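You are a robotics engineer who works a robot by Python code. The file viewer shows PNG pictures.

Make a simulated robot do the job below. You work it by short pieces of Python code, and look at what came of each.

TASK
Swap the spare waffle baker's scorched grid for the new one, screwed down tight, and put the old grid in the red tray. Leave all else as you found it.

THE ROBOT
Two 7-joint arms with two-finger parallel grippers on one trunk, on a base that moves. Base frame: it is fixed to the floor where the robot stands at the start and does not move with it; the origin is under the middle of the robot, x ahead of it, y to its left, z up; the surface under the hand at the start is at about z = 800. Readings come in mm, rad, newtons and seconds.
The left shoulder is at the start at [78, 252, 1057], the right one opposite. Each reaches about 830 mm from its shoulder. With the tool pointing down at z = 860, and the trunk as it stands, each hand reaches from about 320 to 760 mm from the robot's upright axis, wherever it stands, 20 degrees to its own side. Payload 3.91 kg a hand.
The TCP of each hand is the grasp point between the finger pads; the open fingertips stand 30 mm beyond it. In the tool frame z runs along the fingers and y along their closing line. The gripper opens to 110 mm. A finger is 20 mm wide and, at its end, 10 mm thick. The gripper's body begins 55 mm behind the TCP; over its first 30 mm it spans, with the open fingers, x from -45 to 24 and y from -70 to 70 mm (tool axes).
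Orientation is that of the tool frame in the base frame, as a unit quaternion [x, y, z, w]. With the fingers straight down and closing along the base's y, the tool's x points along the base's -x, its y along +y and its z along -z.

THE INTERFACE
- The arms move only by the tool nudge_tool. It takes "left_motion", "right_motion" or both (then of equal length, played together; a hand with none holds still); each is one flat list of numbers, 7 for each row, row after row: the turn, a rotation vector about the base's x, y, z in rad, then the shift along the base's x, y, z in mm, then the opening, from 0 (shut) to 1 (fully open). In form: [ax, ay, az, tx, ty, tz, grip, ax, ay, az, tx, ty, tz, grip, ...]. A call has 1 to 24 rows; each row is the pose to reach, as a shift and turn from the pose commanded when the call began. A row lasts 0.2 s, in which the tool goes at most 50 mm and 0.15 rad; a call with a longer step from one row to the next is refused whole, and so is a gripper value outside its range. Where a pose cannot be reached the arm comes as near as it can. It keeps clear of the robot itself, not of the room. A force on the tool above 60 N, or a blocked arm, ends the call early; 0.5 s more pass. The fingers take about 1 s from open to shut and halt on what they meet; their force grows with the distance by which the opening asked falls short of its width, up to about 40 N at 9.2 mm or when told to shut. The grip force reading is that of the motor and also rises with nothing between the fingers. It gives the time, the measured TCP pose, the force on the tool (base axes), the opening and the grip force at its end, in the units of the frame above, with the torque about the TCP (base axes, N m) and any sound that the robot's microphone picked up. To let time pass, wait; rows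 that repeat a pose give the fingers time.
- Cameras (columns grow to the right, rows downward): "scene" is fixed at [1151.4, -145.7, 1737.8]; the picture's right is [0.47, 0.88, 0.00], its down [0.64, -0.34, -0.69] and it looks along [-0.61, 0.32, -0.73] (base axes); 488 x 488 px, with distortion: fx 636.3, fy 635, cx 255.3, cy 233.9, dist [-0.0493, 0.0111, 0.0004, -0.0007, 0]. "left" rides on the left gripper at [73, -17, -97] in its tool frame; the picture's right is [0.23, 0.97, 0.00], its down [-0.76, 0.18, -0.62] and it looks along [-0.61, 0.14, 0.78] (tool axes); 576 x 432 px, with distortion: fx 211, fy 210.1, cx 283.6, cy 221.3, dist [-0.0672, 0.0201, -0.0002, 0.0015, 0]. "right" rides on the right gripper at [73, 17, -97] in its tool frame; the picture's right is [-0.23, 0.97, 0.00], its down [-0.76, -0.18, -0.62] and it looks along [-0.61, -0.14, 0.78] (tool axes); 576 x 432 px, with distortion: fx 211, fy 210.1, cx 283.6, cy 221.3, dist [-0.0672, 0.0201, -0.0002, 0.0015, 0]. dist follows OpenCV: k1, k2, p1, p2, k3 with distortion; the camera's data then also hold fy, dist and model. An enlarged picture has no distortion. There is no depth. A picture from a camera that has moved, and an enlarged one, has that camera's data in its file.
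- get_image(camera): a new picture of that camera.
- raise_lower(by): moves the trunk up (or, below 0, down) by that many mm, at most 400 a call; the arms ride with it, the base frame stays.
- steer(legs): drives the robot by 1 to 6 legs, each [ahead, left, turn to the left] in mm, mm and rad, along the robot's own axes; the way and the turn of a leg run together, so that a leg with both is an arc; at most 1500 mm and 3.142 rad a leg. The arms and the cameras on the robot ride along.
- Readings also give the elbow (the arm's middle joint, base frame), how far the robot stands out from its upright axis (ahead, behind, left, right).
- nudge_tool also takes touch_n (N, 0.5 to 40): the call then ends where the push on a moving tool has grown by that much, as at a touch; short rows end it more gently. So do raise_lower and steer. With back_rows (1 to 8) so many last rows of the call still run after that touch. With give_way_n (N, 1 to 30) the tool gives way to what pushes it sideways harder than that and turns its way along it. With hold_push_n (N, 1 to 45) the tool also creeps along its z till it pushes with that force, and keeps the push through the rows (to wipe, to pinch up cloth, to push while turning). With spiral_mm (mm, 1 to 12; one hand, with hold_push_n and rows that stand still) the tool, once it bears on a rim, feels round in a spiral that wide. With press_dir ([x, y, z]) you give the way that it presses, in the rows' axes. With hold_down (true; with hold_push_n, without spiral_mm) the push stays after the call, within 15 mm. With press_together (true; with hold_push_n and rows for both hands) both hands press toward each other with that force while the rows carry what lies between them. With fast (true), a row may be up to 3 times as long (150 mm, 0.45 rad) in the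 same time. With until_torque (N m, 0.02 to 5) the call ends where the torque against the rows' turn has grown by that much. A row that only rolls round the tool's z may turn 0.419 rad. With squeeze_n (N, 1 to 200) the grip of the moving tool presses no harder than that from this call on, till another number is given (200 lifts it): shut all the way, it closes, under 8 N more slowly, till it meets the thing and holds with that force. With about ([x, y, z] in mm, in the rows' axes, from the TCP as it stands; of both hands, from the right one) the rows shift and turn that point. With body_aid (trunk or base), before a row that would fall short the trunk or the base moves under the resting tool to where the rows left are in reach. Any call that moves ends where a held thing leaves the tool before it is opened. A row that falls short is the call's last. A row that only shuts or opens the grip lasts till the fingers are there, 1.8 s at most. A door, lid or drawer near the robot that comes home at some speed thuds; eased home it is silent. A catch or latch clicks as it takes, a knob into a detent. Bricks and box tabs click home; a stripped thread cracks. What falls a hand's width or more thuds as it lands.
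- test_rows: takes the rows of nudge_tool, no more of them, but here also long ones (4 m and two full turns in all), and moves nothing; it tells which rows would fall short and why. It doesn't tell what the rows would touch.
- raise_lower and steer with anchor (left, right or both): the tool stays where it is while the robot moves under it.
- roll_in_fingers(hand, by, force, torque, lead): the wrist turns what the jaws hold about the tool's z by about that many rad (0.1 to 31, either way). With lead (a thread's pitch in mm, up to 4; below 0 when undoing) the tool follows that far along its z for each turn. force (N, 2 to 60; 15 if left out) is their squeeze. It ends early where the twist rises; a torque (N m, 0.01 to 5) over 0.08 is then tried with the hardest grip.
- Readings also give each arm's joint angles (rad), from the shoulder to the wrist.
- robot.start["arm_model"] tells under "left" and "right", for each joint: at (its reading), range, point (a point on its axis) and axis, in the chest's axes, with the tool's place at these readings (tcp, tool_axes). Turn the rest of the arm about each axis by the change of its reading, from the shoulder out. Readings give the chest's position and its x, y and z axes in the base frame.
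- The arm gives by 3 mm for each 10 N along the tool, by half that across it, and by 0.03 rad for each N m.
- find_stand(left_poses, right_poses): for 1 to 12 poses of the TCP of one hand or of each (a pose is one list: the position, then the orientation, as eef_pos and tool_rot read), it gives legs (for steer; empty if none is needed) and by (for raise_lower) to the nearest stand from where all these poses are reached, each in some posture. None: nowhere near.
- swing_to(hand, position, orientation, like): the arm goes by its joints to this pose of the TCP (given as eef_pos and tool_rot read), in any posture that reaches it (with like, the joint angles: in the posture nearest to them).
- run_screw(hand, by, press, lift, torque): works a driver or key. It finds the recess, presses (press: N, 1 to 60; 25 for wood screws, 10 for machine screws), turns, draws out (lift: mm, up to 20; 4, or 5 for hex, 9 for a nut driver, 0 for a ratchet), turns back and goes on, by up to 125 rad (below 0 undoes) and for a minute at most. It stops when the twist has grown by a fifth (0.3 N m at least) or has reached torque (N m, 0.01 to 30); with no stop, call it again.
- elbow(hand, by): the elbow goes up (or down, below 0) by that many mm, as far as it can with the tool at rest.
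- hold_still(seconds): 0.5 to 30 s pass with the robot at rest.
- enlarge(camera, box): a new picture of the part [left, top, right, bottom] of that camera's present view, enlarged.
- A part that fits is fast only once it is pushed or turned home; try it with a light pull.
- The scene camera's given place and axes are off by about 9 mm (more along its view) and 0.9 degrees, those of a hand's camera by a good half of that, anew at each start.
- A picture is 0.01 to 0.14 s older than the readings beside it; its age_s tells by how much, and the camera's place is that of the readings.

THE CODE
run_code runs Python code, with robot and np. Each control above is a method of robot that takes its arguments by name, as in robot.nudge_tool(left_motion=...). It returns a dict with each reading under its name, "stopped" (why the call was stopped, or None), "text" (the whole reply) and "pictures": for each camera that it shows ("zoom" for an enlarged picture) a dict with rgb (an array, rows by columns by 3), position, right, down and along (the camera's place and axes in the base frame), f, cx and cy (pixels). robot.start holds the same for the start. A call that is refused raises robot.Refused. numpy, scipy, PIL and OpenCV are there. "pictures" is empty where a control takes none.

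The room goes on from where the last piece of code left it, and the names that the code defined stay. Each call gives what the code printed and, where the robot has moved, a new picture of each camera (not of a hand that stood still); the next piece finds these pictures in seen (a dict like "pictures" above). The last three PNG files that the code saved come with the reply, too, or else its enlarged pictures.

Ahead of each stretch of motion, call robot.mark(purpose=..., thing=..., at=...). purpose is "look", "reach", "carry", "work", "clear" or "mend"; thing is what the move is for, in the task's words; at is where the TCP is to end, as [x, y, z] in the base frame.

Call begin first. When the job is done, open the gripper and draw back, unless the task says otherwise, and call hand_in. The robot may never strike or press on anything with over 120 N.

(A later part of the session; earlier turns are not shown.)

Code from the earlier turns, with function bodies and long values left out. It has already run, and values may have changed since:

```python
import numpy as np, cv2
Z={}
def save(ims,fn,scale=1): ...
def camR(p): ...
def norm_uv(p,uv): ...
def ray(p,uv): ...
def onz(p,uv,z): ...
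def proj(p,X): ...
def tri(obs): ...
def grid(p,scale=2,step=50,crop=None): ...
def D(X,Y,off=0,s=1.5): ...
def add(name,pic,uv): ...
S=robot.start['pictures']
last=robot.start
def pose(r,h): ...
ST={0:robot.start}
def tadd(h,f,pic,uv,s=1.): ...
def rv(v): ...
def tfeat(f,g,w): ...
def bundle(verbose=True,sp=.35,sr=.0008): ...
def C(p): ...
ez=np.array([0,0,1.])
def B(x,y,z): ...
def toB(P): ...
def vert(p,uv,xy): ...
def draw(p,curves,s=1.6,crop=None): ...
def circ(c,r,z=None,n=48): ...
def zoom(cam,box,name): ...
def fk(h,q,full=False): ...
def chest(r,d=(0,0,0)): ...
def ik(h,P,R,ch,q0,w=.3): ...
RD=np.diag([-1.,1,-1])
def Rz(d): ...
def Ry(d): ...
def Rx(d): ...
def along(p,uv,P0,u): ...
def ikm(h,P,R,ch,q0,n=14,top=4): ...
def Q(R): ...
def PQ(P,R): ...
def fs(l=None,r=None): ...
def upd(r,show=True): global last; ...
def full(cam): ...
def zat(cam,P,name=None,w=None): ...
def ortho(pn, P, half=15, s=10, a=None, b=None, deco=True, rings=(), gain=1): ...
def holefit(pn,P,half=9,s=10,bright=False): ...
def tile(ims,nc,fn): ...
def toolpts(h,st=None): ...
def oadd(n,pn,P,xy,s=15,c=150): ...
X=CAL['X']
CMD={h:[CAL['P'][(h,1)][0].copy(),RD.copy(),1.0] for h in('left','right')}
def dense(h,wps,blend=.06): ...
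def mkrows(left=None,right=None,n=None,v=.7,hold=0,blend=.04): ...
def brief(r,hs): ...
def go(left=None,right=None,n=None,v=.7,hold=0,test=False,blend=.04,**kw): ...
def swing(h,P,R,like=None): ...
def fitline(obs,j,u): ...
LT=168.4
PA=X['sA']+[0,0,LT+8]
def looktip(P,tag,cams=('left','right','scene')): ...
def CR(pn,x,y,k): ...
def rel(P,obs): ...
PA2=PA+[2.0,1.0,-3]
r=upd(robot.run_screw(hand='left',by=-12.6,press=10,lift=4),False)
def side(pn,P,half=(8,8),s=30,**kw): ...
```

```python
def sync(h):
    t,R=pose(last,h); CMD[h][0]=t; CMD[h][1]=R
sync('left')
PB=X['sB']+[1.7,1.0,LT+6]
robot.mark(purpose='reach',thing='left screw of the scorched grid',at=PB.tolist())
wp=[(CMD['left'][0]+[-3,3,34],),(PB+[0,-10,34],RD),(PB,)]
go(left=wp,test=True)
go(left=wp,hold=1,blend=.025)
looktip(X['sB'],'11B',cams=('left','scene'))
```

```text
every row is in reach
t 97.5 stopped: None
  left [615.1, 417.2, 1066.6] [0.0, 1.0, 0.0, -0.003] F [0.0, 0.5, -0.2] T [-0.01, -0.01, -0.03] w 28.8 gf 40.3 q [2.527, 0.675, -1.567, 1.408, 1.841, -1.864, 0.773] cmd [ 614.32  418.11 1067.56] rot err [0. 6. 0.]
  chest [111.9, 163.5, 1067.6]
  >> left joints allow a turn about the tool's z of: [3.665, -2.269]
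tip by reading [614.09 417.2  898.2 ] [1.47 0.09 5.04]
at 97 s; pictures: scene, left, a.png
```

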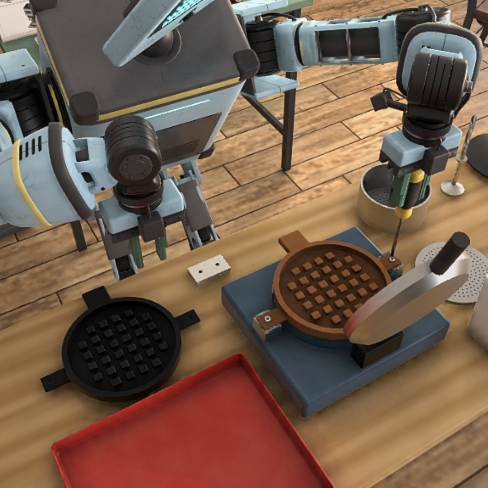

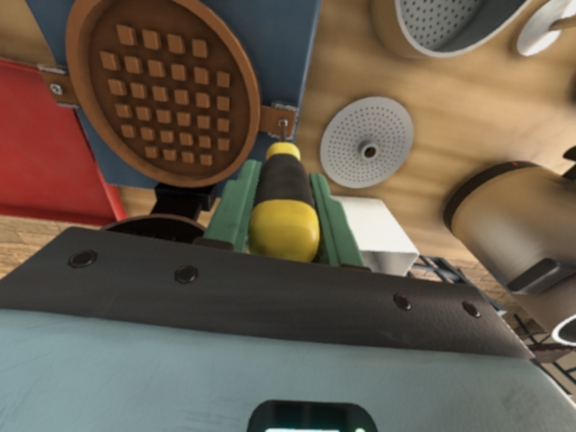

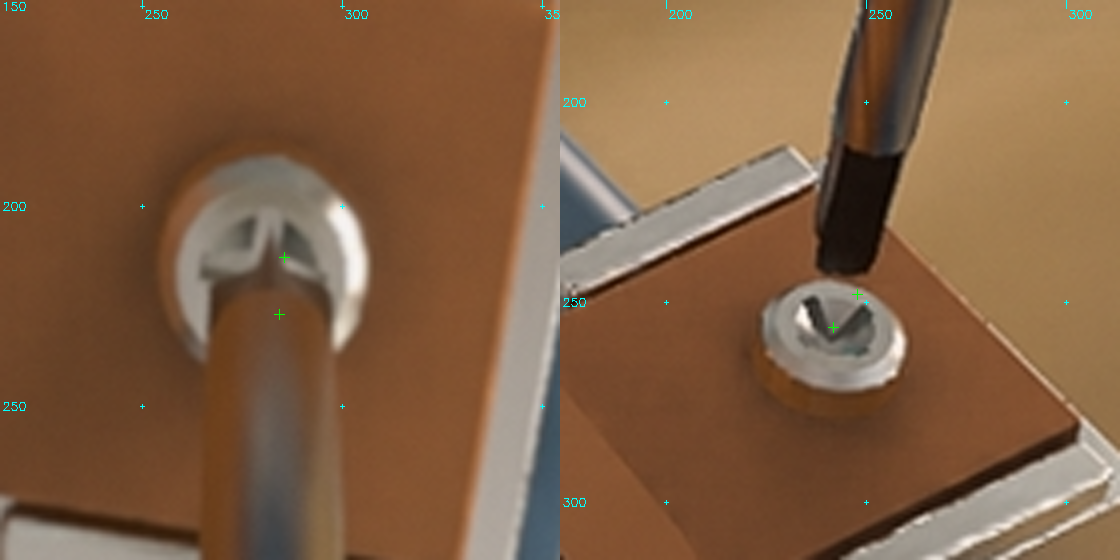

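```python
robot.mark(purpose='work',thing='left screw of the scorched grid',at=PB.tolist())
r=upd(robot.run_screw(hand='left',by=-9.4,press=10,lift=4),False); brief(r,['left'])
looktip(X['sB'],'12B',cams=('left','scene'))
tile([side(p,X['sB'],(8,12),20) for p in('s11B','s12B')]+[ortho(p,X['sB'],8,20,rings=(5,)) for p in('s11B','s12B')],4,'b.png')
```

```text
t 155.4 stopped: None
  left [613.1, 418.5, 1065.1] [-0.691, 0.723, 0.004, 0.001] F [-0.8, -0.2, -0.5] T [-0.02, 0.01, 0.01] w 28.8 gf 40.2 q [2.583, 0.681, -1.656, 1.422, 1.883, -1.819, 2.29] cmd [ 614.32  418.11 1067.56] rot err [   8.83   -2.21 1525.53]
  chest [111.9, 163.4, 1067.2]
  >> turned: -8.43
tip by reading [612.41 419.71 896.71] [-0.21  2.59  3.54]
at 155 s; pictures: scene, left, a.png, b.png
```

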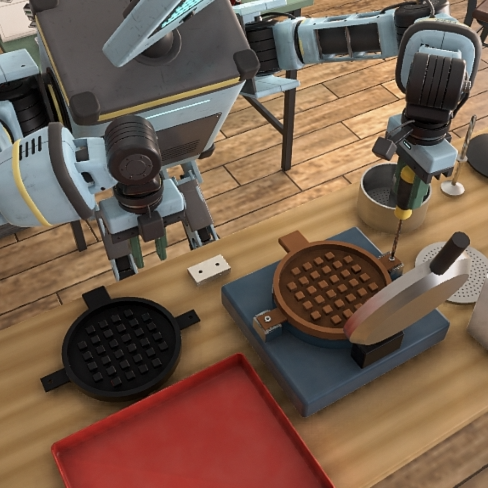

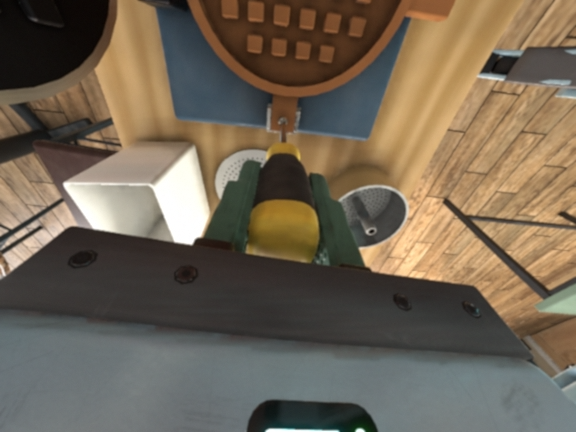

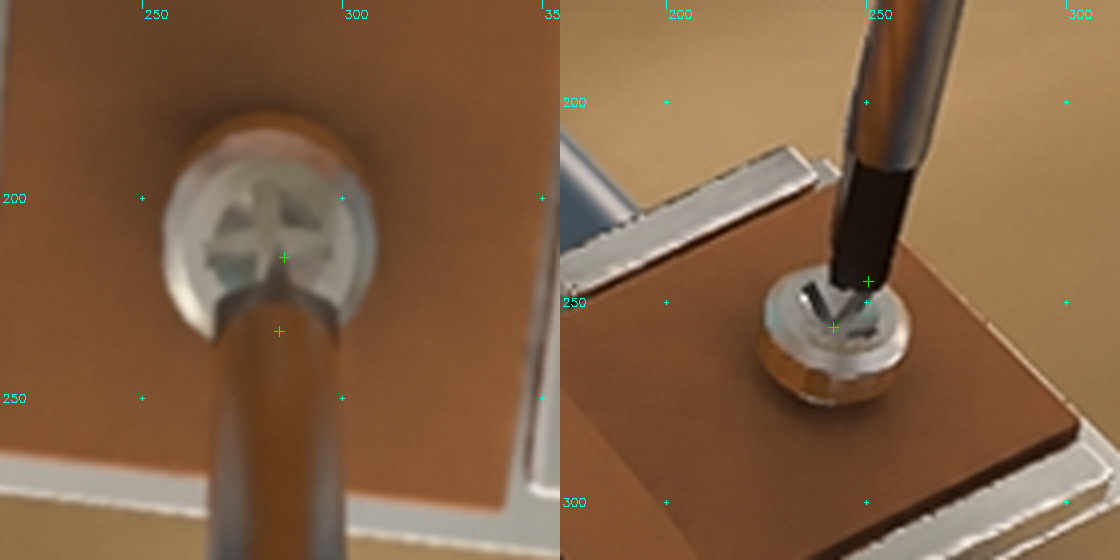

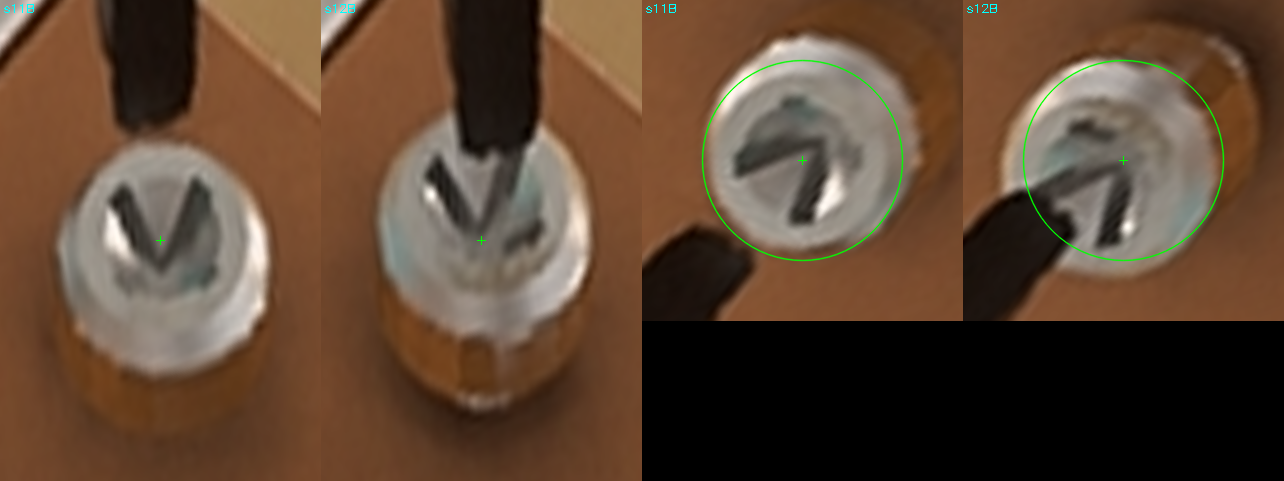

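```python
Ssc=C(S['scene']); L0=C(S['left'])
print('stem top',tri([(Ssc,(474,117)),(L0,(519,274))]))
print('pot tube',tri([(Ssc,(398,174)),(L0,(397,206))]))
L11=dict(S['left']);L11['st']=max(ST)-1;L11=C(L11);L12=C(full('left'))
print('box corner',tri([(L11,(419,254)),(L12,(63,183))]), 'kettle',onz(L11,(445,215),801))
print('lid handle top',toB(vert(Ssc,(461,240),B(790,0,0))))
ch=chest(last,(0,215,0)); qR=np.array(last['right_joint angles'])
for n in('sA','sB','h1','h2'): print(n,*ik('right',X[n]+[0,0,30],Rz(-60)@RD,ch,qR))
for tl_ in(0,25,35):
    for n,P in(('old',B(-130,0,910)),('tray',[640,-60,840]),('new',[390,-63,835])): print(tl_,n,*ik('right',P,Rz(3.3)@Ry(-tl_)@RD,ch,qR))
```

```text
stem top (array([449.87, 714.75, 996.69]), [0.89, 0.89])
pot tube (array([436.99, 560.28, 898.34]), [0.41, 0.41])
box corner (array([ 423.75,  223.18, 1322.01]), [9.18, 9.18]) kettle [736.33 803.97 801.  ]
lid handle top [ 382.72 -268.14 1505.37]
sA [ 2.24  0.66 -1.54  1.53 -1.5   1.66 -1.22] 0.0 0.35 [ 408.83  -53.72 1083.93]
sB [ 2.26  0.02 -1.57  1.17 -1.46  1.62 -0.95] 0.0 0.39 [ 459.77  149.5  1095.59]
h1 [ 2.06  1.09 -1.57  2.37 -1.64  1.55 -0.81] 0.0 0.14 [ 307.81 -155.39 1042.88]
h2 [ 2.05  0.97 -1.56  2.37 -1.65  1.56 -0.69] 0.0 0.14 [ 340.56 -131.42 1038.65]
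0 old [ 2.2   0.54 -1.51  2.01 -1.48  1.64 -1.73] 0.0 0.37 [ 428.15  -20.46 1077.33]
0 tray [ 2.1   0.97 -1.59  1.31 -1.58  1.51 -2.87] 0.0 0.14 [ 340.37 -132.03 1047.72]
0 new [ 2.12  1.69 -1.66  2.27 -1.64  1.48 -2.61] 0.0 0.24 [ 118.83 -207.59 1053.85]
25 old [ 2.2   0.58 -1.54  2.29 -1.93  1.62 -1.5 ] 0.0 0.22 [ 422.52  -31.71 1075.11]
25 tray [ 2.06  1.21 -1.6   1.67 -1.8   1.07 -2.68] 0.0 0.32 [ 273.22 -174.64 1044.22]
25 new [ 2.12  1.95 -1.76  2.47 -1.95  1.05 -2.61] 0.0 0.05 [  31.55 -193.27 1052.36]
35 old [ 2.18  0.58 -1.57  2.39 -2.14  1.66 -1.42] 0.0 0.13 [ 423.4   -30.74 1067.93]
35 tray [ 2.04  1.29 -1.63  1.78 -1.95  0.89 -2.57] 0.0 0.43 [ 249.96 -184.66 1042.16]
35 new [ 1.83  2.02 -1.63  2.48 -2.1   0.72 -2.52] 6.3 0.03 [  14.89 -185.86 1090.79]
at 155 s; pictures: none, as the robot has not moved
```

```python
sync('left')
PW=np.array([540,440,1125.])
robot.mark(purpose='clear',thing='screwdriver',at=PW.tolist())
go(left=[(CMD['left'][0]+[0,0,35],),(PW,RD)])
def steer(dx,dy):
    r=upd(robot.steer(legs=[[dx,dy,0]]),False)
    for h in CMD: CMD[h][0]=CMD[h][0]+[dx,dy,0]
    brief(r,['left','right']); print(r['robot x, y, heading'])
robot.mark(purpose='reach',thing='right screw of the scorched grid',at=(X['sA']+[0,0,27]).tolist())
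steer(0,215)
```

```text
t 159.4 stopped: None
  left [538.7, 439.6, 1126.6] [-0.002, 1.0, 0.0, 0.004] F [-0.4, 0.3, -0.5] T [0.01, 0.0, 0.01] w 28.8 gf 39.8 q [2.616, 0.817, -1.443, 1.62, 1.944, -2.011, 0.915] cmd [ 540.  440. 1125.] rot err [-0. -8.  4.]
  chest [110.1, 163.4, 1067.8]
  >> left joints allow a turn about the tool's z of: [3.84, -2.094]
t 162.2 stopped: None
  left [539.5, 651.3, 1125.5] [-0.002, 1.0, 0.0, 0.003] F [0.9, -0.1, 0.3] T [0.01, 0.0, 0.02] w 28.8 gf 39.6 q [2.615, 0.815, -1.443, 1.62, 1.944, -2.009, 0.916] cmd [ 540.  655. 1125.] rot err [-0. -6.  4.]
  right [500.5, 232.2, 1010.6] [0.001, 1.0, -0.001, -0.003] F [-0.1, -0.4, -0.7] T [0.0, 0.01, -0.03] w 26.3 gf 0.0 q [2.36, 0.641, -1.395, 1.93, -1.286, 1.792, -1.801] cmd [ 500.  235. 1010.] rot err [-2.  6. -2.]
  chest [112.0, 376.1, 1066.7]
[49.2, 376.3, -0.003]
at 162 s; pictures: scene, right, left
```

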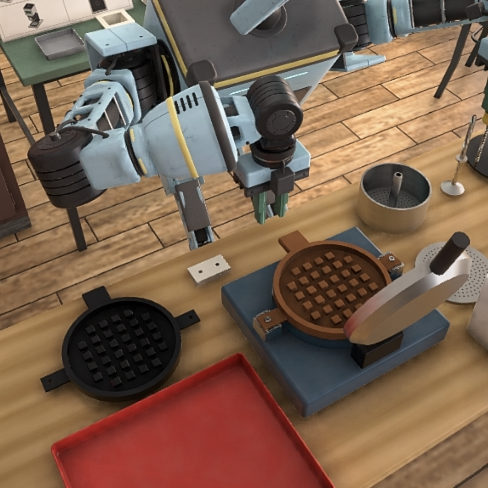

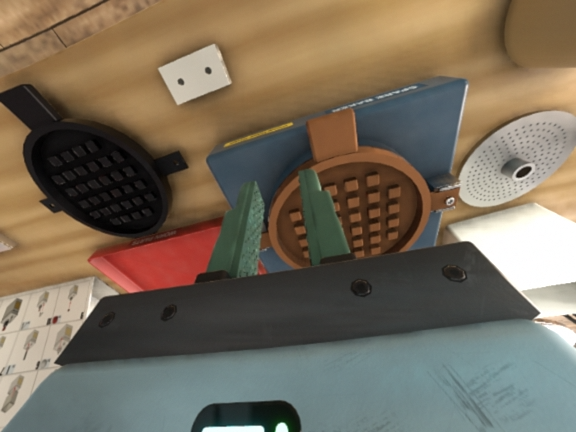

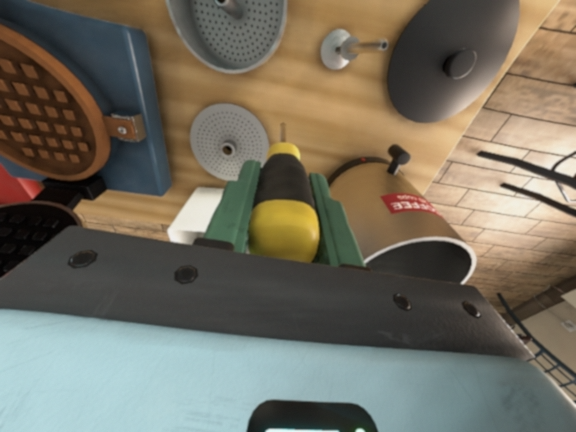

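```python
for h in CMD: CMD[h][0]=CMD[h][0]+[0.3,-3.3,0]
ZE=889.0  # ear top
RF=Rz(-45)@RD
PfA=np.array([*X['sA'][:2],ZE+30+1.2])
robot.mark(purpose='reach',thing='right screw of the scorched grid',at=PfA.tolist())
go(right=[(PfA+[0,0,45],RF,.18),(PfA+[0,0,12],)],hold=1)
def lookf(P,tag,extra=(),cams=('right','scene')):
    t,R=pose(last,'right'); print('in tool',R.T@(P-t))
    ims=[]
    for c in cams:
        pn=zat(c,P+[0,0,5],f'{c[0]}{tag}')
        cv_=[[P],circ(P,4.1)]+[[p] for f,p in toolpts('right').items() if f[0]=='c']+list(extra)
        if c=='right': ims.append(draw(Z[pn],cv_,1.5))
        else:
            uv=proj(C(pn),P+[0,0,8]).astype(int);x0=int(np.clip(uv[0]-90,0,Z[pn]['rgb'].shape[1]-180));y0=int(np.clip(uv[1]-90,0,Z[pn]['rgb'].shape[0]-180)); Z[pn]['crop']=(x0,y0)
            ims.append(draw(Z[pn],cv_,3.6,crop=(x0,y0,x0+180,y0+180)))
    save(ims,'a.png')
lookf(X['sA']+[0,0,1],'15A')
```

```text
t 164.6 stopped: None
  right [628.2, 161.5, 932.2] [0.387, 0.922, 0.001, -0.002] F [0.0, -0.7, 0.6] T [0.0, 0.04, -0.02] w 20.3 gf 0.1 q [2.243, 0.649, -1.531, 1.515, -1.489, 1.677, -1.478] cmd [627.62 162.11 932.2 ] rot err [ 3.38  2.93 -9.42]
  chest [112.0, 375.8, 1066.5]
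  >> right joints allow a turn about the tool's z of: [4.538, -1.396]
in tool [ 0.67 -0.   38.27]
at 165 s; pictures: scene, right, a.png
```

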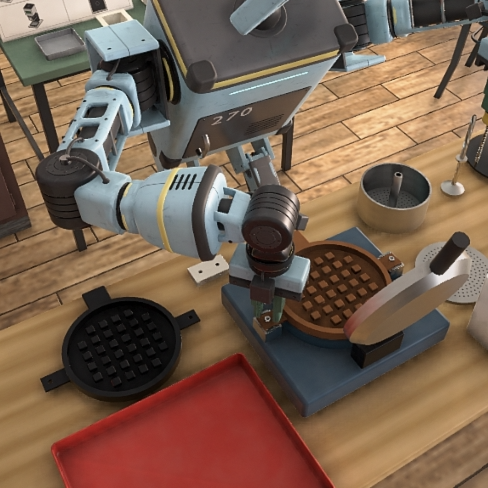

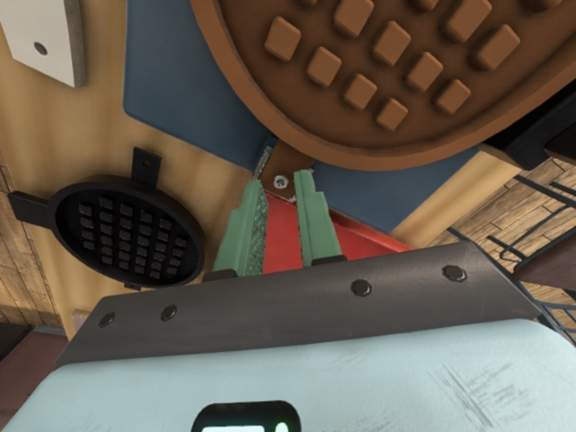

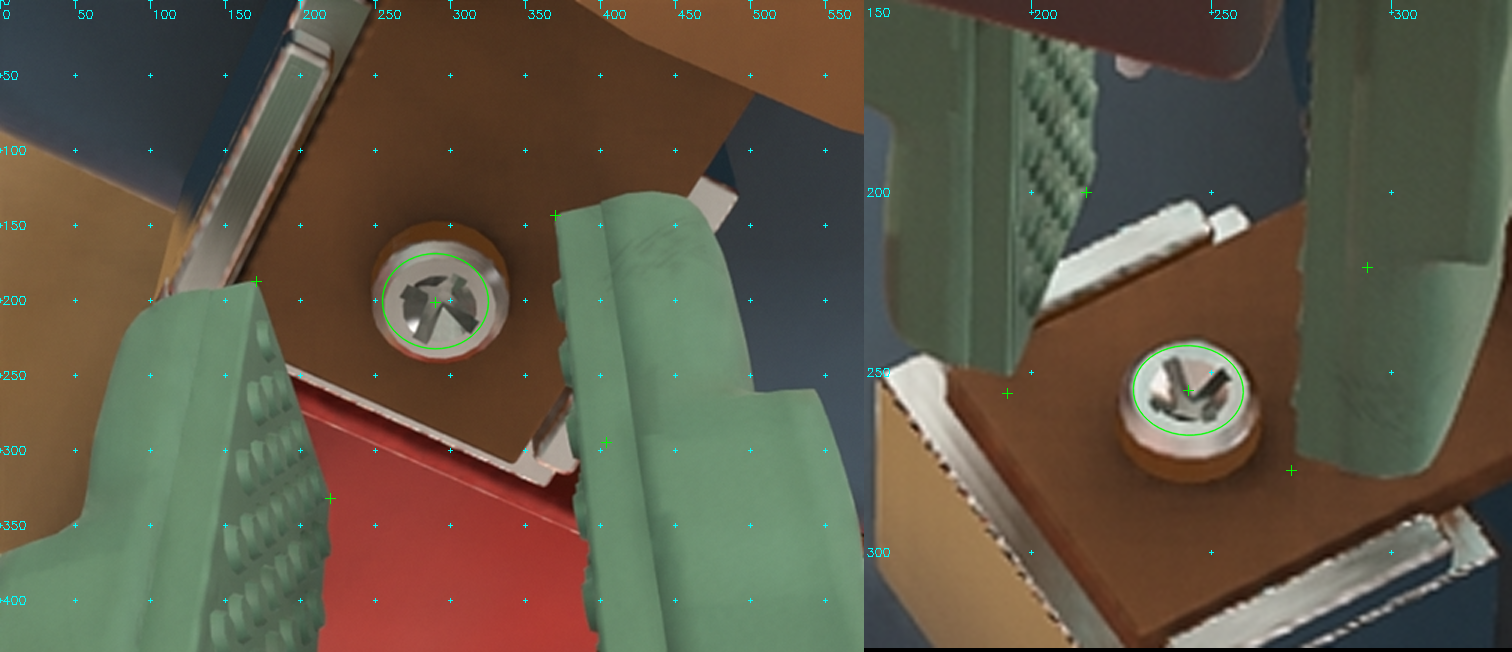

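```python
def SC(pn,x,y): return D(x,y,864,3.6)+Z[pn]['crop']
def intool(tag,ruv,suv,corners):
    tp=toolpts('right',Z['s'+tag]['st']); pn='s'+tag
    sh=np.mean([SC(pn,*xy)-proj(C(pn),tp[('c',a,b)]) for (a,b),xy in corners],0)
    P,e=tri([(C('r'+tag),D(*ruv)),(C(pn),SC(pn,*suv)-sh)]); t,R=pose(ST[Z[pn]['st']],'right'); print('tool',R.T@(P-t),'base offset',P-t,e); return P-t
d=intool('15A',(440,308),(1189,389),[((-1,-1),(1013,375)),((-1,1),(1296,452))])
```

```text
tool [-0.38  0.06 39.04] base offset [  0.2   -0.09 -39.04] [0.08, 0.08]
at 165 s; pictures: none, as the robot has not moved
```

```python
go(right=[(CMD['right'][0]+[0.2,-0.1,-12.8],)],n=3,touch_n=4)
robot.mark(purpose='work',thing='right screw of the scorched grid',at=(CMD['right'][0]+[0,0,5]).tolist())
r=upd(robot.roll_in_fingers(hand='right',by=-31,force=15,lead=-1.0),False); brief(r,['right'])
t,R=pose(last,'right'); lookf(np.array([*X['sA'][:2],t[2]-26]),'17A')
```

```text
t 165.7 stopped: None
  right [628.5, 162.4, 920.5] [0.385, 0.923, 0.002, -0.003] F [0.4, 0.2, 0.2] T [0.0, -0.02, 0.01] w 20.3 gf 0.1 q [2.222, 0.651, -1.538, 1.522, -1.504, 1.655, -1.477] cmd [627.82 162.01 919.4 ] rot err [ 5.99  4.01 -4.95]
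  chest [112.0, 375.9, 1066.5]
  >> right joints allow a turn about the tool's z of: [4.538, -1.396]
t 223.4 stopped: it has come off its thread and is still held
  right [628.2, 162.1, 928.0] [-0.145, 0.989, -0.004, -0.007] F [0.8, 0.1, 0.7] T [-0.01, -0.02, -0.02] w 9.9 gf 20.6 q [2.122, 0.63, -1.367, 1.508, -1.593, 1.78, -2.557] cmd [627.82 162.01 919.4 ] rot err [  -2.14   16.8  1076.53]
  chest [111.9, 376.4, 1068.4]
  >> fingers rolled: -26.18
  >> strokes: 9
in tool [ 0.16  0.33 26.  ]
at 223 s; pictures: scene, right, a.png
```

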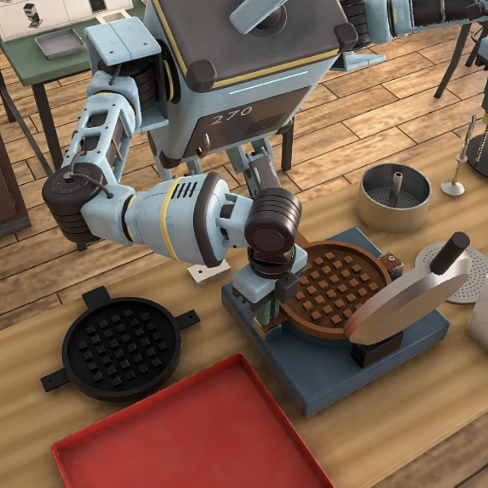

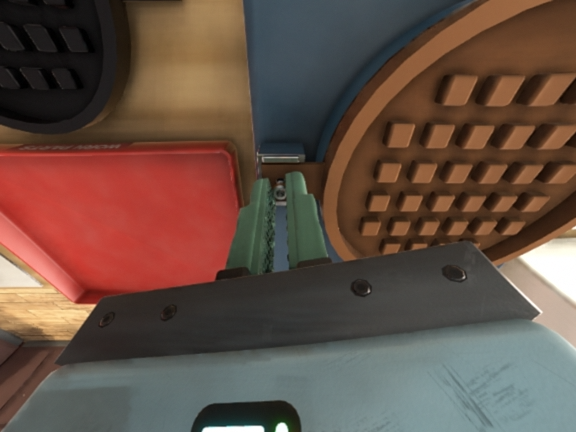

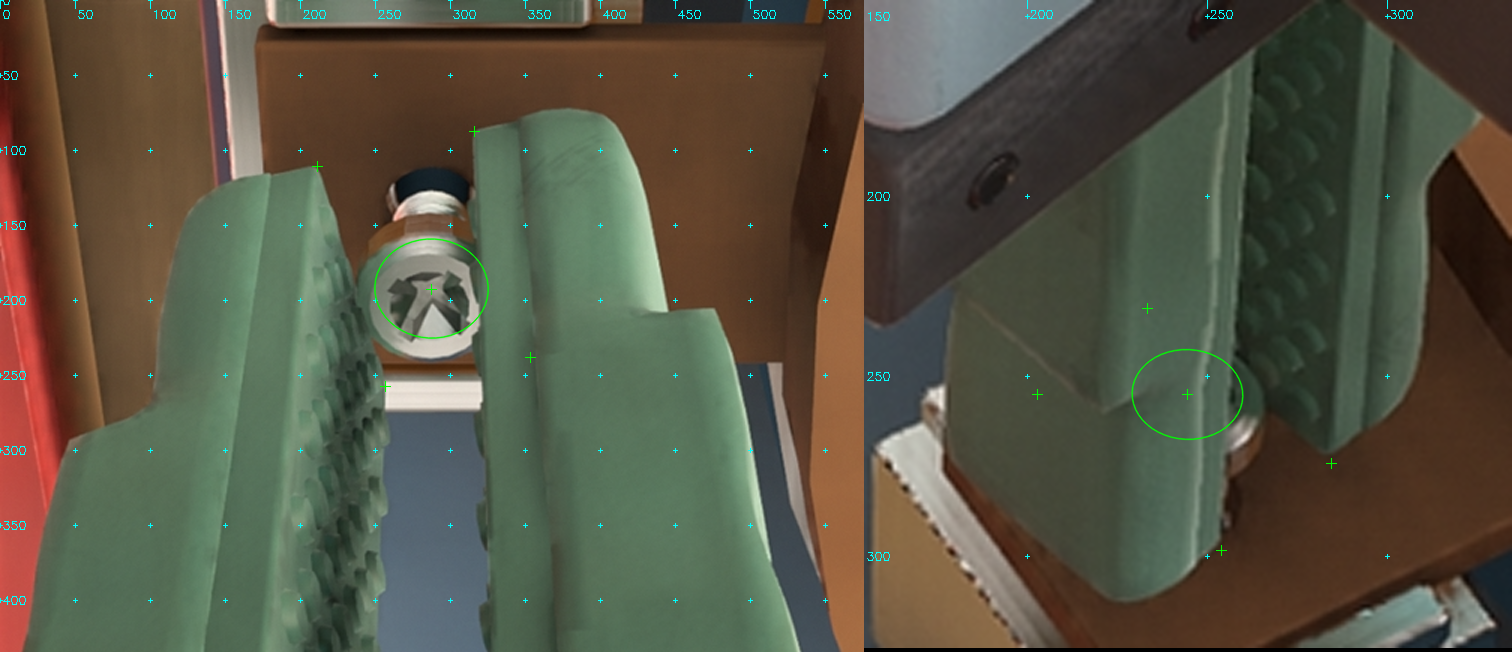

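```python
sync('right'); CMD['right'][2]=0
RB=Rz(-25)@RD
Ph1=X['h1']+[0,0,30+16]
robot.mark(purpose='carry',thing='right screw',at=(X['h1']+[0,0,31]).tolist())
c0=CMD['right'][0].copy()
go(right=[(c0+[0,0,14],)],n=3,squeeze_n=20)
go(right=[(c0+[-10,-2,30],),(Ph1+[20,0,75],),(Ph1+[0,0,25],RB),(Ph1,)],hold=1)
t,R=pose(last,'right'); lookf(X['h1'],'19h',extra=[[t+R[:,2]*26],[t+R[:,2]*40]])
```

```text
t 224.3 stopped: None
  right [628.2, 162.5, 942.8] [-0.145, 0.989, -0.004, -0.007] F [-0.9, -0.5, 0.6] T [0.0, -0.01, -0.03] w 9.9 gf 19.9 q [2.143, 0.625, -1.356, 1.499, -1.58, 1.805, -2.559] cmd [628.2 162.1 942. ] rot err [0. 0. 0.]
  chest [111.9, 376.4, 1068.4]
  >> right joints allow a turn about the tool's z of: [5.585, -0.349]
t 227.7 stopped: None
  right [423.6, 131.2, 860.3] [0.216, 0.976, -0.002, 0.001] F [0.0, 0.1, 1.1] T [0.0, -0.02, 0.01] w 9.9 gf 20.3 q [2.032, 1.08, -1.477, 2.375, -1.607, 1.611, -1.414] cmd [424.16 130.39 859.84] rot err [-4.34 -1.09  0.73]
  chest [111.0, 376.2, 1067.2]
  >> right joints allow a turn about the tool's z of: [4.363, -1.571]
in tool [-0.72 -0.34 46.47]
at 228 s; pictures: scene, right, a.png
```

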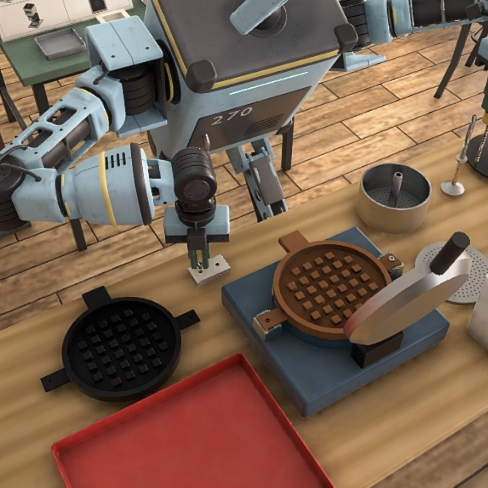

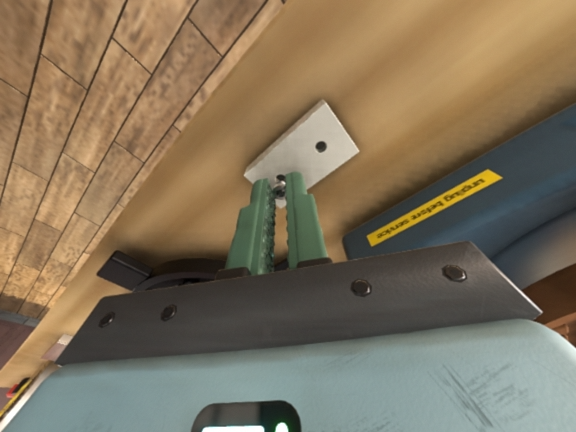

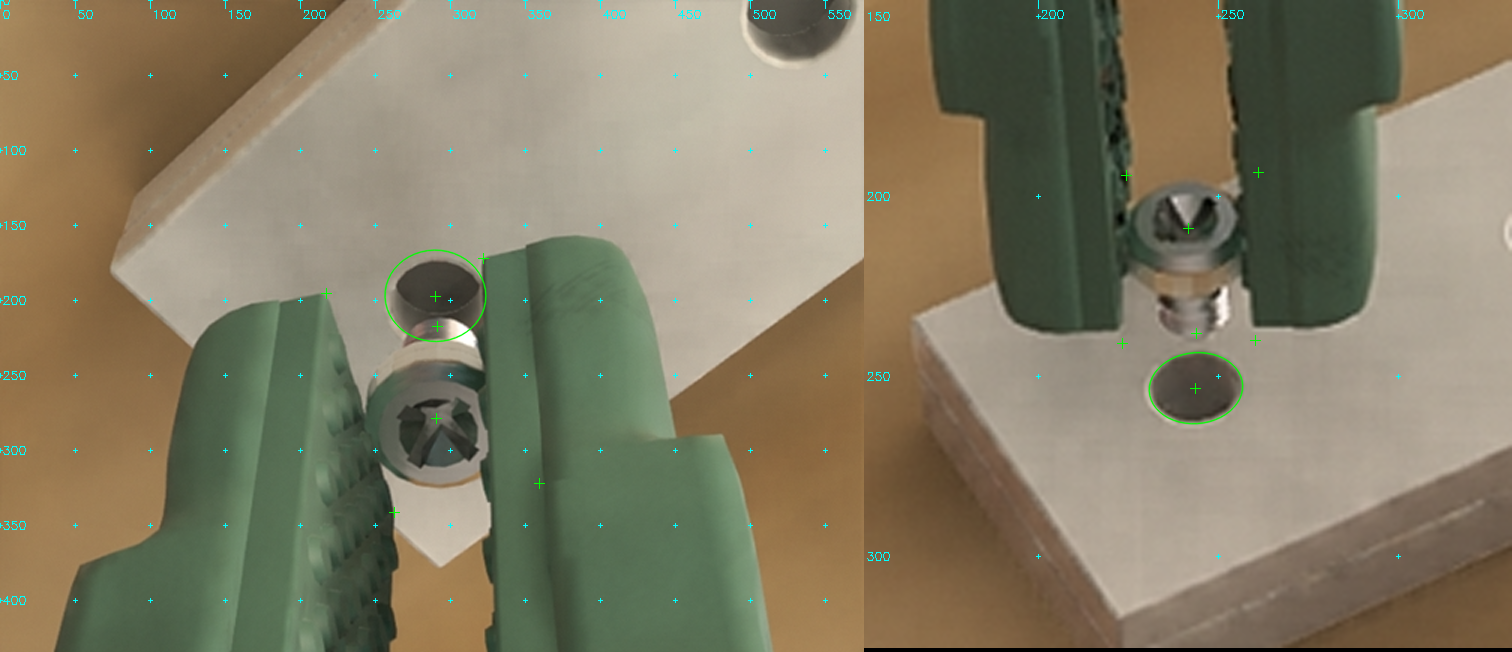

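```python
cn=[((-1,-1),(1121,331)),((-1,1),(1252,327))]
dh=intool('19h',(438,434),(1186,217),cn); dt=intool('19h',(440,347),(1193,320),cn); do=intool('19h',(436,298),(1194,388),cn); print(do-dt)
```

```text
tool [-0.85 -0.01 25.21] base offset [  0.79  -0.48 -25.21] [0.05, 0.05]
tool [-1.13 -0.01 38.58] base offset [  1.06  -0.65 -38.58] [0.0, 0.0]
tool [-1.39 -0.39 47.42] base offset [  1.14  -1.14 -47.41] [0.03, 0.03]
[ 0.08 -0.49 -8.84]
at 228 s; pictures: none, as the robot has not moved
```

```python
c0=CMD['right'][0].copy()
go(right=[(c0+[0.1,-0.5,-5],),(c0+[0.1,-0.5,-16.6],)],n=6,touch_n=2.5)
t,R=pose(last,'right'); lookf(X['h1'],'20h')
```

```text
t 229.5 stopped: stopped in row 6 (right hand): the force on the tool changed by as much as was asked; the commanded pose now lies on the row's line, as far along as the tool got
  right [423.6, 130.4, 847.3] [0.216, 0.976, -0.002, 0.001] F [0.0, -1.3, 0.6] T [0.0, -0.01, 0.02] w 9.9 gf 20.0 q [1.998, 1.082, -1.492, 2.37, -1.649, 1.59, -1.422] cmd [423.6 130.4 847.3] rot err [-4.34 -1.09  0.73]
  chest [110.9, 376.2, 1067.2]
  >> right joints allow a turn about the tool's z of: [4.363, -1.571]
  >> stopped in row 6 (right hand): the force on the tool changed by as much as was asked; the commanded pose now lies on the row's line, as far along as the tool got
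in tool [-0.42  0.34 33.46]
at 229 s; pictures: scene, right, a.png
```

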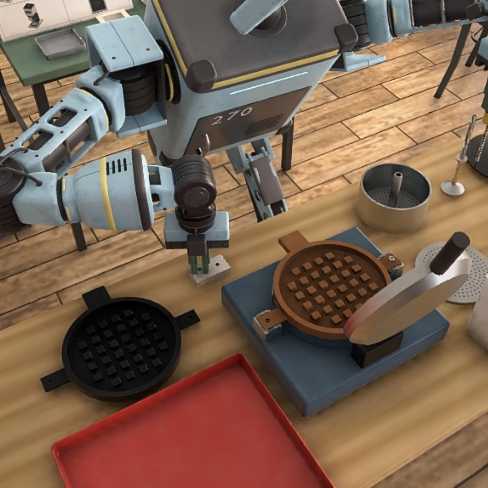

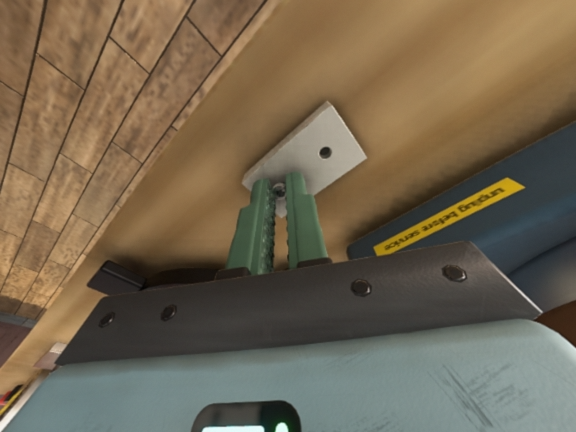

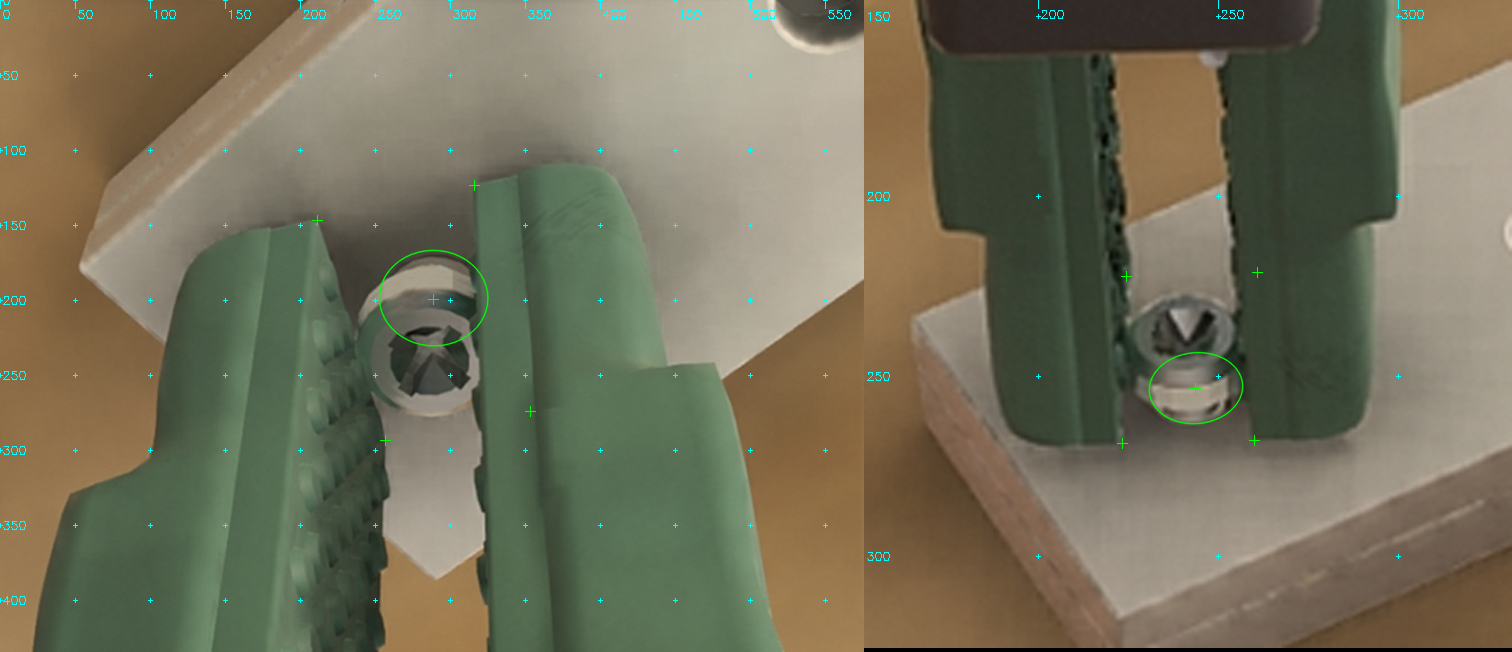

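```python
go(right=[(CMD['right'][0]+[0,0,-1.3],)],n=1,hold=2)
park1=(CMD['right'][0].copy(),pose(last,'right')[0])
robot.mark(purpose='clear',thing='right screw',at=(CMD['right'][0]+[0,0,30]).tolist())
go(right=[(None,None,.18)],n=1)
lookf(X['h1']+[0,0,7],'22h')
```

```text
t 230.1 stopped: None
  right [423.3, 129.9, 847.2] [0.216, 0.976, -0.002, 0.002] F [-0.5, 0.8, 2.2] T [-0.01, 0.0, 0.01] w 9.9 gf 19.9 q [1.998, 1.087, -1.491, 2.374, -1.651, 1.588, -1.424] cmd [423.6 130.4 846. ] rot err [-4.77 -3.04  0.73]
  chest [110.9, 376.3, 1067.2]
  >> left_mean force: [-0.28, 0.1, -0.64]
  >> right_mean force: [0.82, 0.72, 2.49]
  >> right joints allow a turn about the tool's z of: [4.363, -1.571]
t 230.9 stopped: None
  right [423.2, 128.9, 845.8] [0.216, 0.976, -0.002, 0.002] F [0.7, 0.5, -0.7] T [-0.03, 0.0, -0.01] w 19.9 gf 0.1 q [1.995, 1.086, -1.492, 2.374, -1.655, 1.588, -1.424] cmd [423.6 130.4 846. ] rot err [-4.77 -3.04  0.73]
  chest [111.0, 376.2, 1067.1]
  >> left_mean force: [-0.22, -0.08, -1.12]
  >> right_mean force: [0.13, -0.07, 1.54]
  >> right joints allow a turn about the tool's z of: [4.363, -1.571]
in tool [-0.13  1.83 24.96]
at 231 s; pictures: scene, right, a.png
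```

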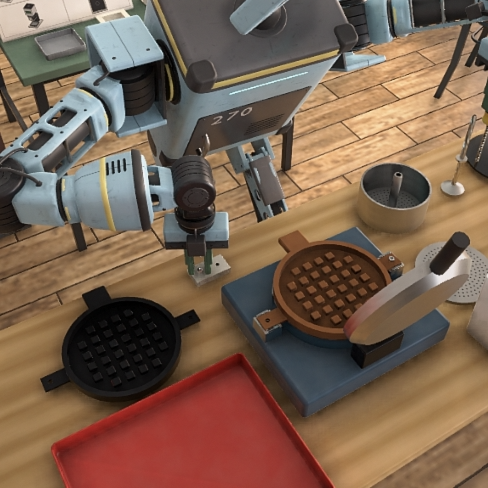

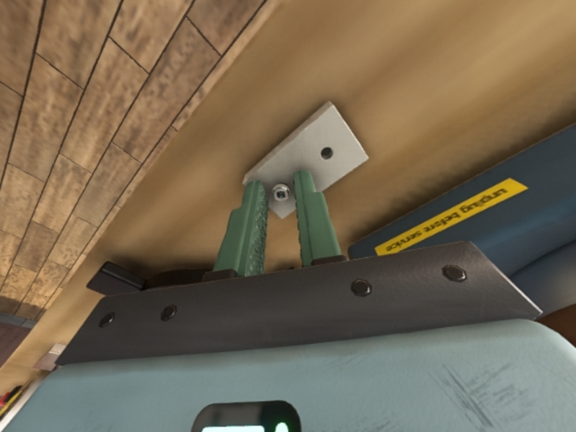

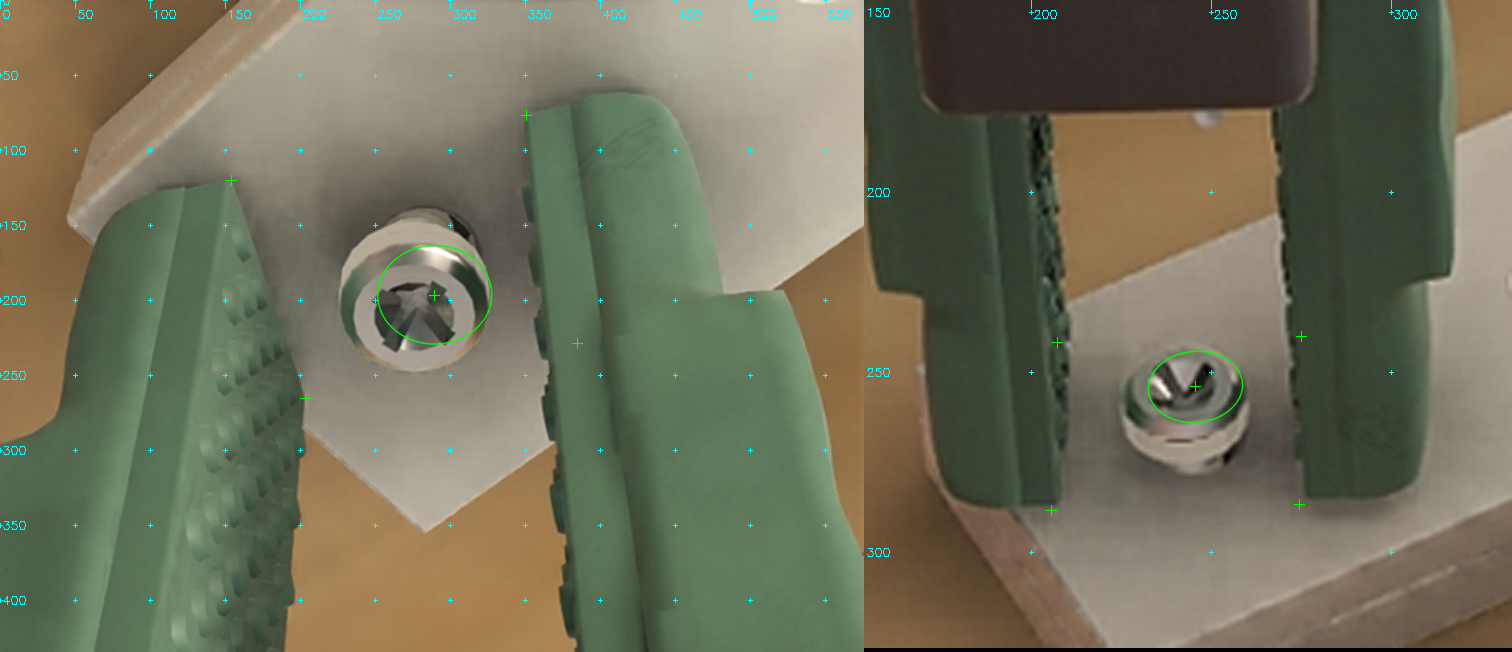

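```python
PfB=np.array([*X['sB'][:2],ZE+30+1.2])
robot.mark(purpose='reach',thing='left screw of the scorched grid',at=PfB.tolist())
c0=CMD['right'][0].copy()
go(right=[(c0+[0,0,40],),(c0+[25,40,125],),(PfB+[0,0,50],RF),(PfB+[0,0,12],)],hold=1,blend=.03)
lookf(X['sB']+[0,0,1.5],'23B')
```

```text
t 234.3 stopped: None
  right [612.9, 417.4, 931.7] [0.382, 0.924, -0.001, 0.0] F [0.2, -0.4, -0.3] T [0.0, 0.04, 0.02] w 19.9 gf 0.1 q [2.218, 0.007, -1.484, 1.147, -1.534, 1.684, -1.211] cmd [612.62 417.11 932.2 ] rot err [-1.85  0.77  1.36]
  chest [111.0, 376.2, 1067.2]
  >> right joints allow a turn about the tool's z of: [4.189, -1.745]
in tool [ 0.03 -0.33 37.04]
at 234 s; pictures: scene, right, a.png
```

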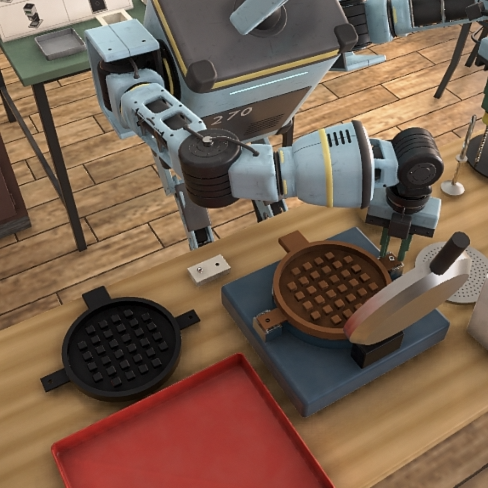

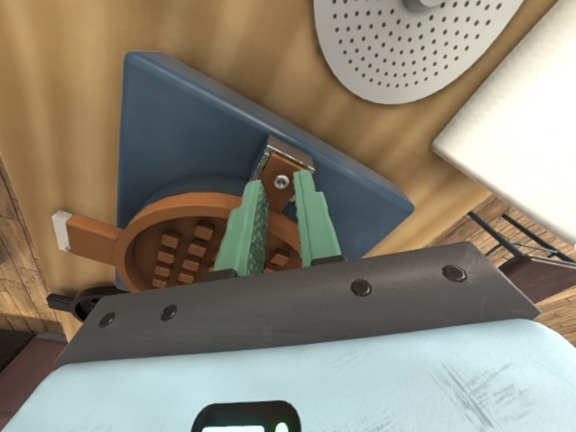

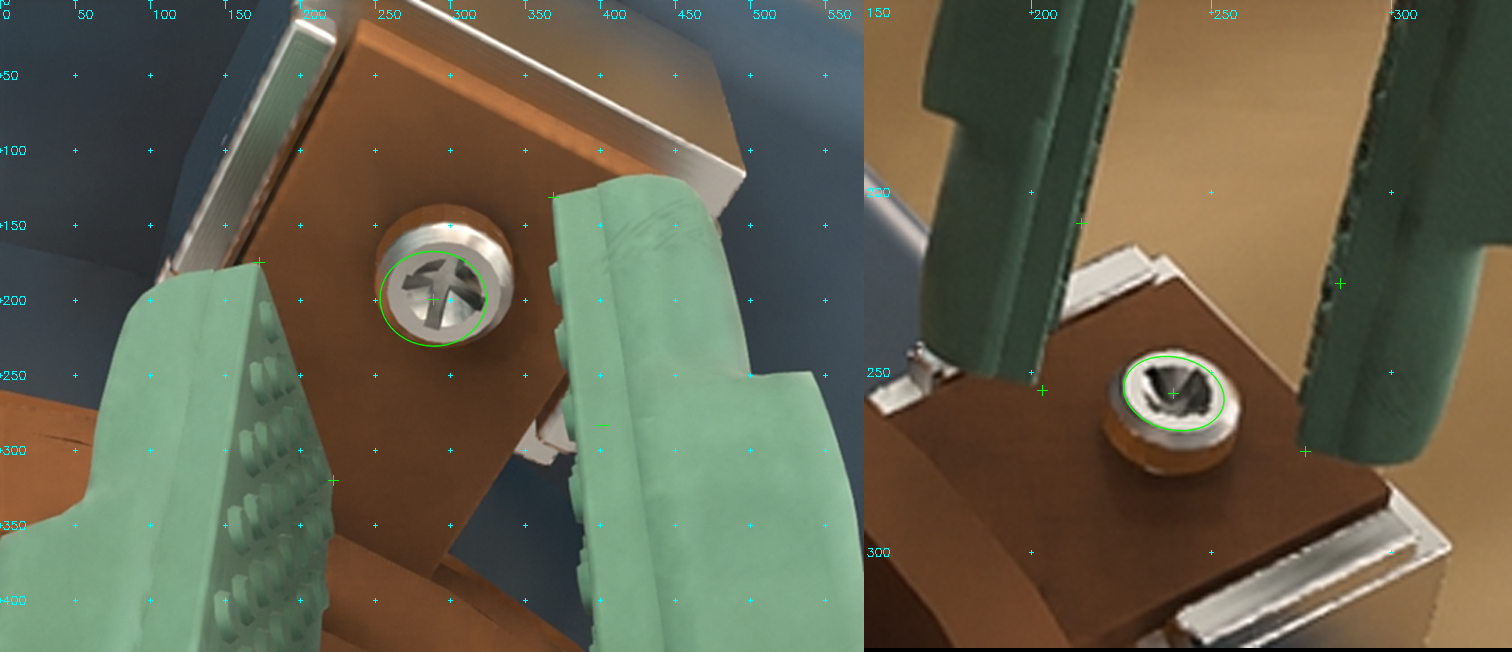

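```python
d=intool('23B',(443,293),(1177,388),[((-1,-1),(1036,384)),((-1,1),(1297,449))])
assert np.linalg.norm(d[:2])<2
go(right=[(CMD['right'][0]+d+[0,0,25.5],)],n=3,touch_n=4)
robot.mark(purpose='work',thing='left screw of the scorched grid',at=(CMD['right'][0]+[0,0,5]).tolist())
r=upd(robot.roll_in_fingers(hand='right',by=-31,force=15,lead=-1.0),False); brief(r,['right'])
t,R=pose(last,'right'); lookf(np.array([*X['sB'][:2],t[2]-25.2]),'25B')
```

```text
tool [ 0.38  0.52 36.99] base offset [  0.07   0.57 -36.99] [0.05, 0.05]
t 235.4 stopped: None
  right [612.9, 416.1, 920.6] [0.382, 0.924, 0.0, 0.0] F [-0.6, -0.5, -0.3] T [0.01, 0.04, -0.01] w 19.9 gf 0.0 q [2.201, 0.01, -1.494, 1.152, -1.546, 1.667, -1.211] cmd [612.69 417.69 920.71] rot err [0.   0.   1.36]
  chest [110.9, 376.2, 1067.2]
  >> right joints allow a turn about the tool's z of: [4.189, -1.745]
t 281.0 stopped: it has come off its thread and is still held
  right [613.0, 416.8, 928.8] [-0.316, 0.949, 0.004, 0.001] F [0.1, -0.9, 0.3] T [0.0, 0.0, -0.03] w 9.7 gf 22.8 q [2.185, 0.007, -1.44, 1.148, -1.578, 1.703, -2.644] cmd [612.69 417.69 920.71] rot err [   7.22   -5.35 1428.26]
  chest [110.9, 376.2, 1067.2]
  >> fingers rolled: -20.246
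  >> strokes: 7
in tool [ 0.23  0.3  25.2 ]
at 281 s; pictures: scene, right, a.png
```

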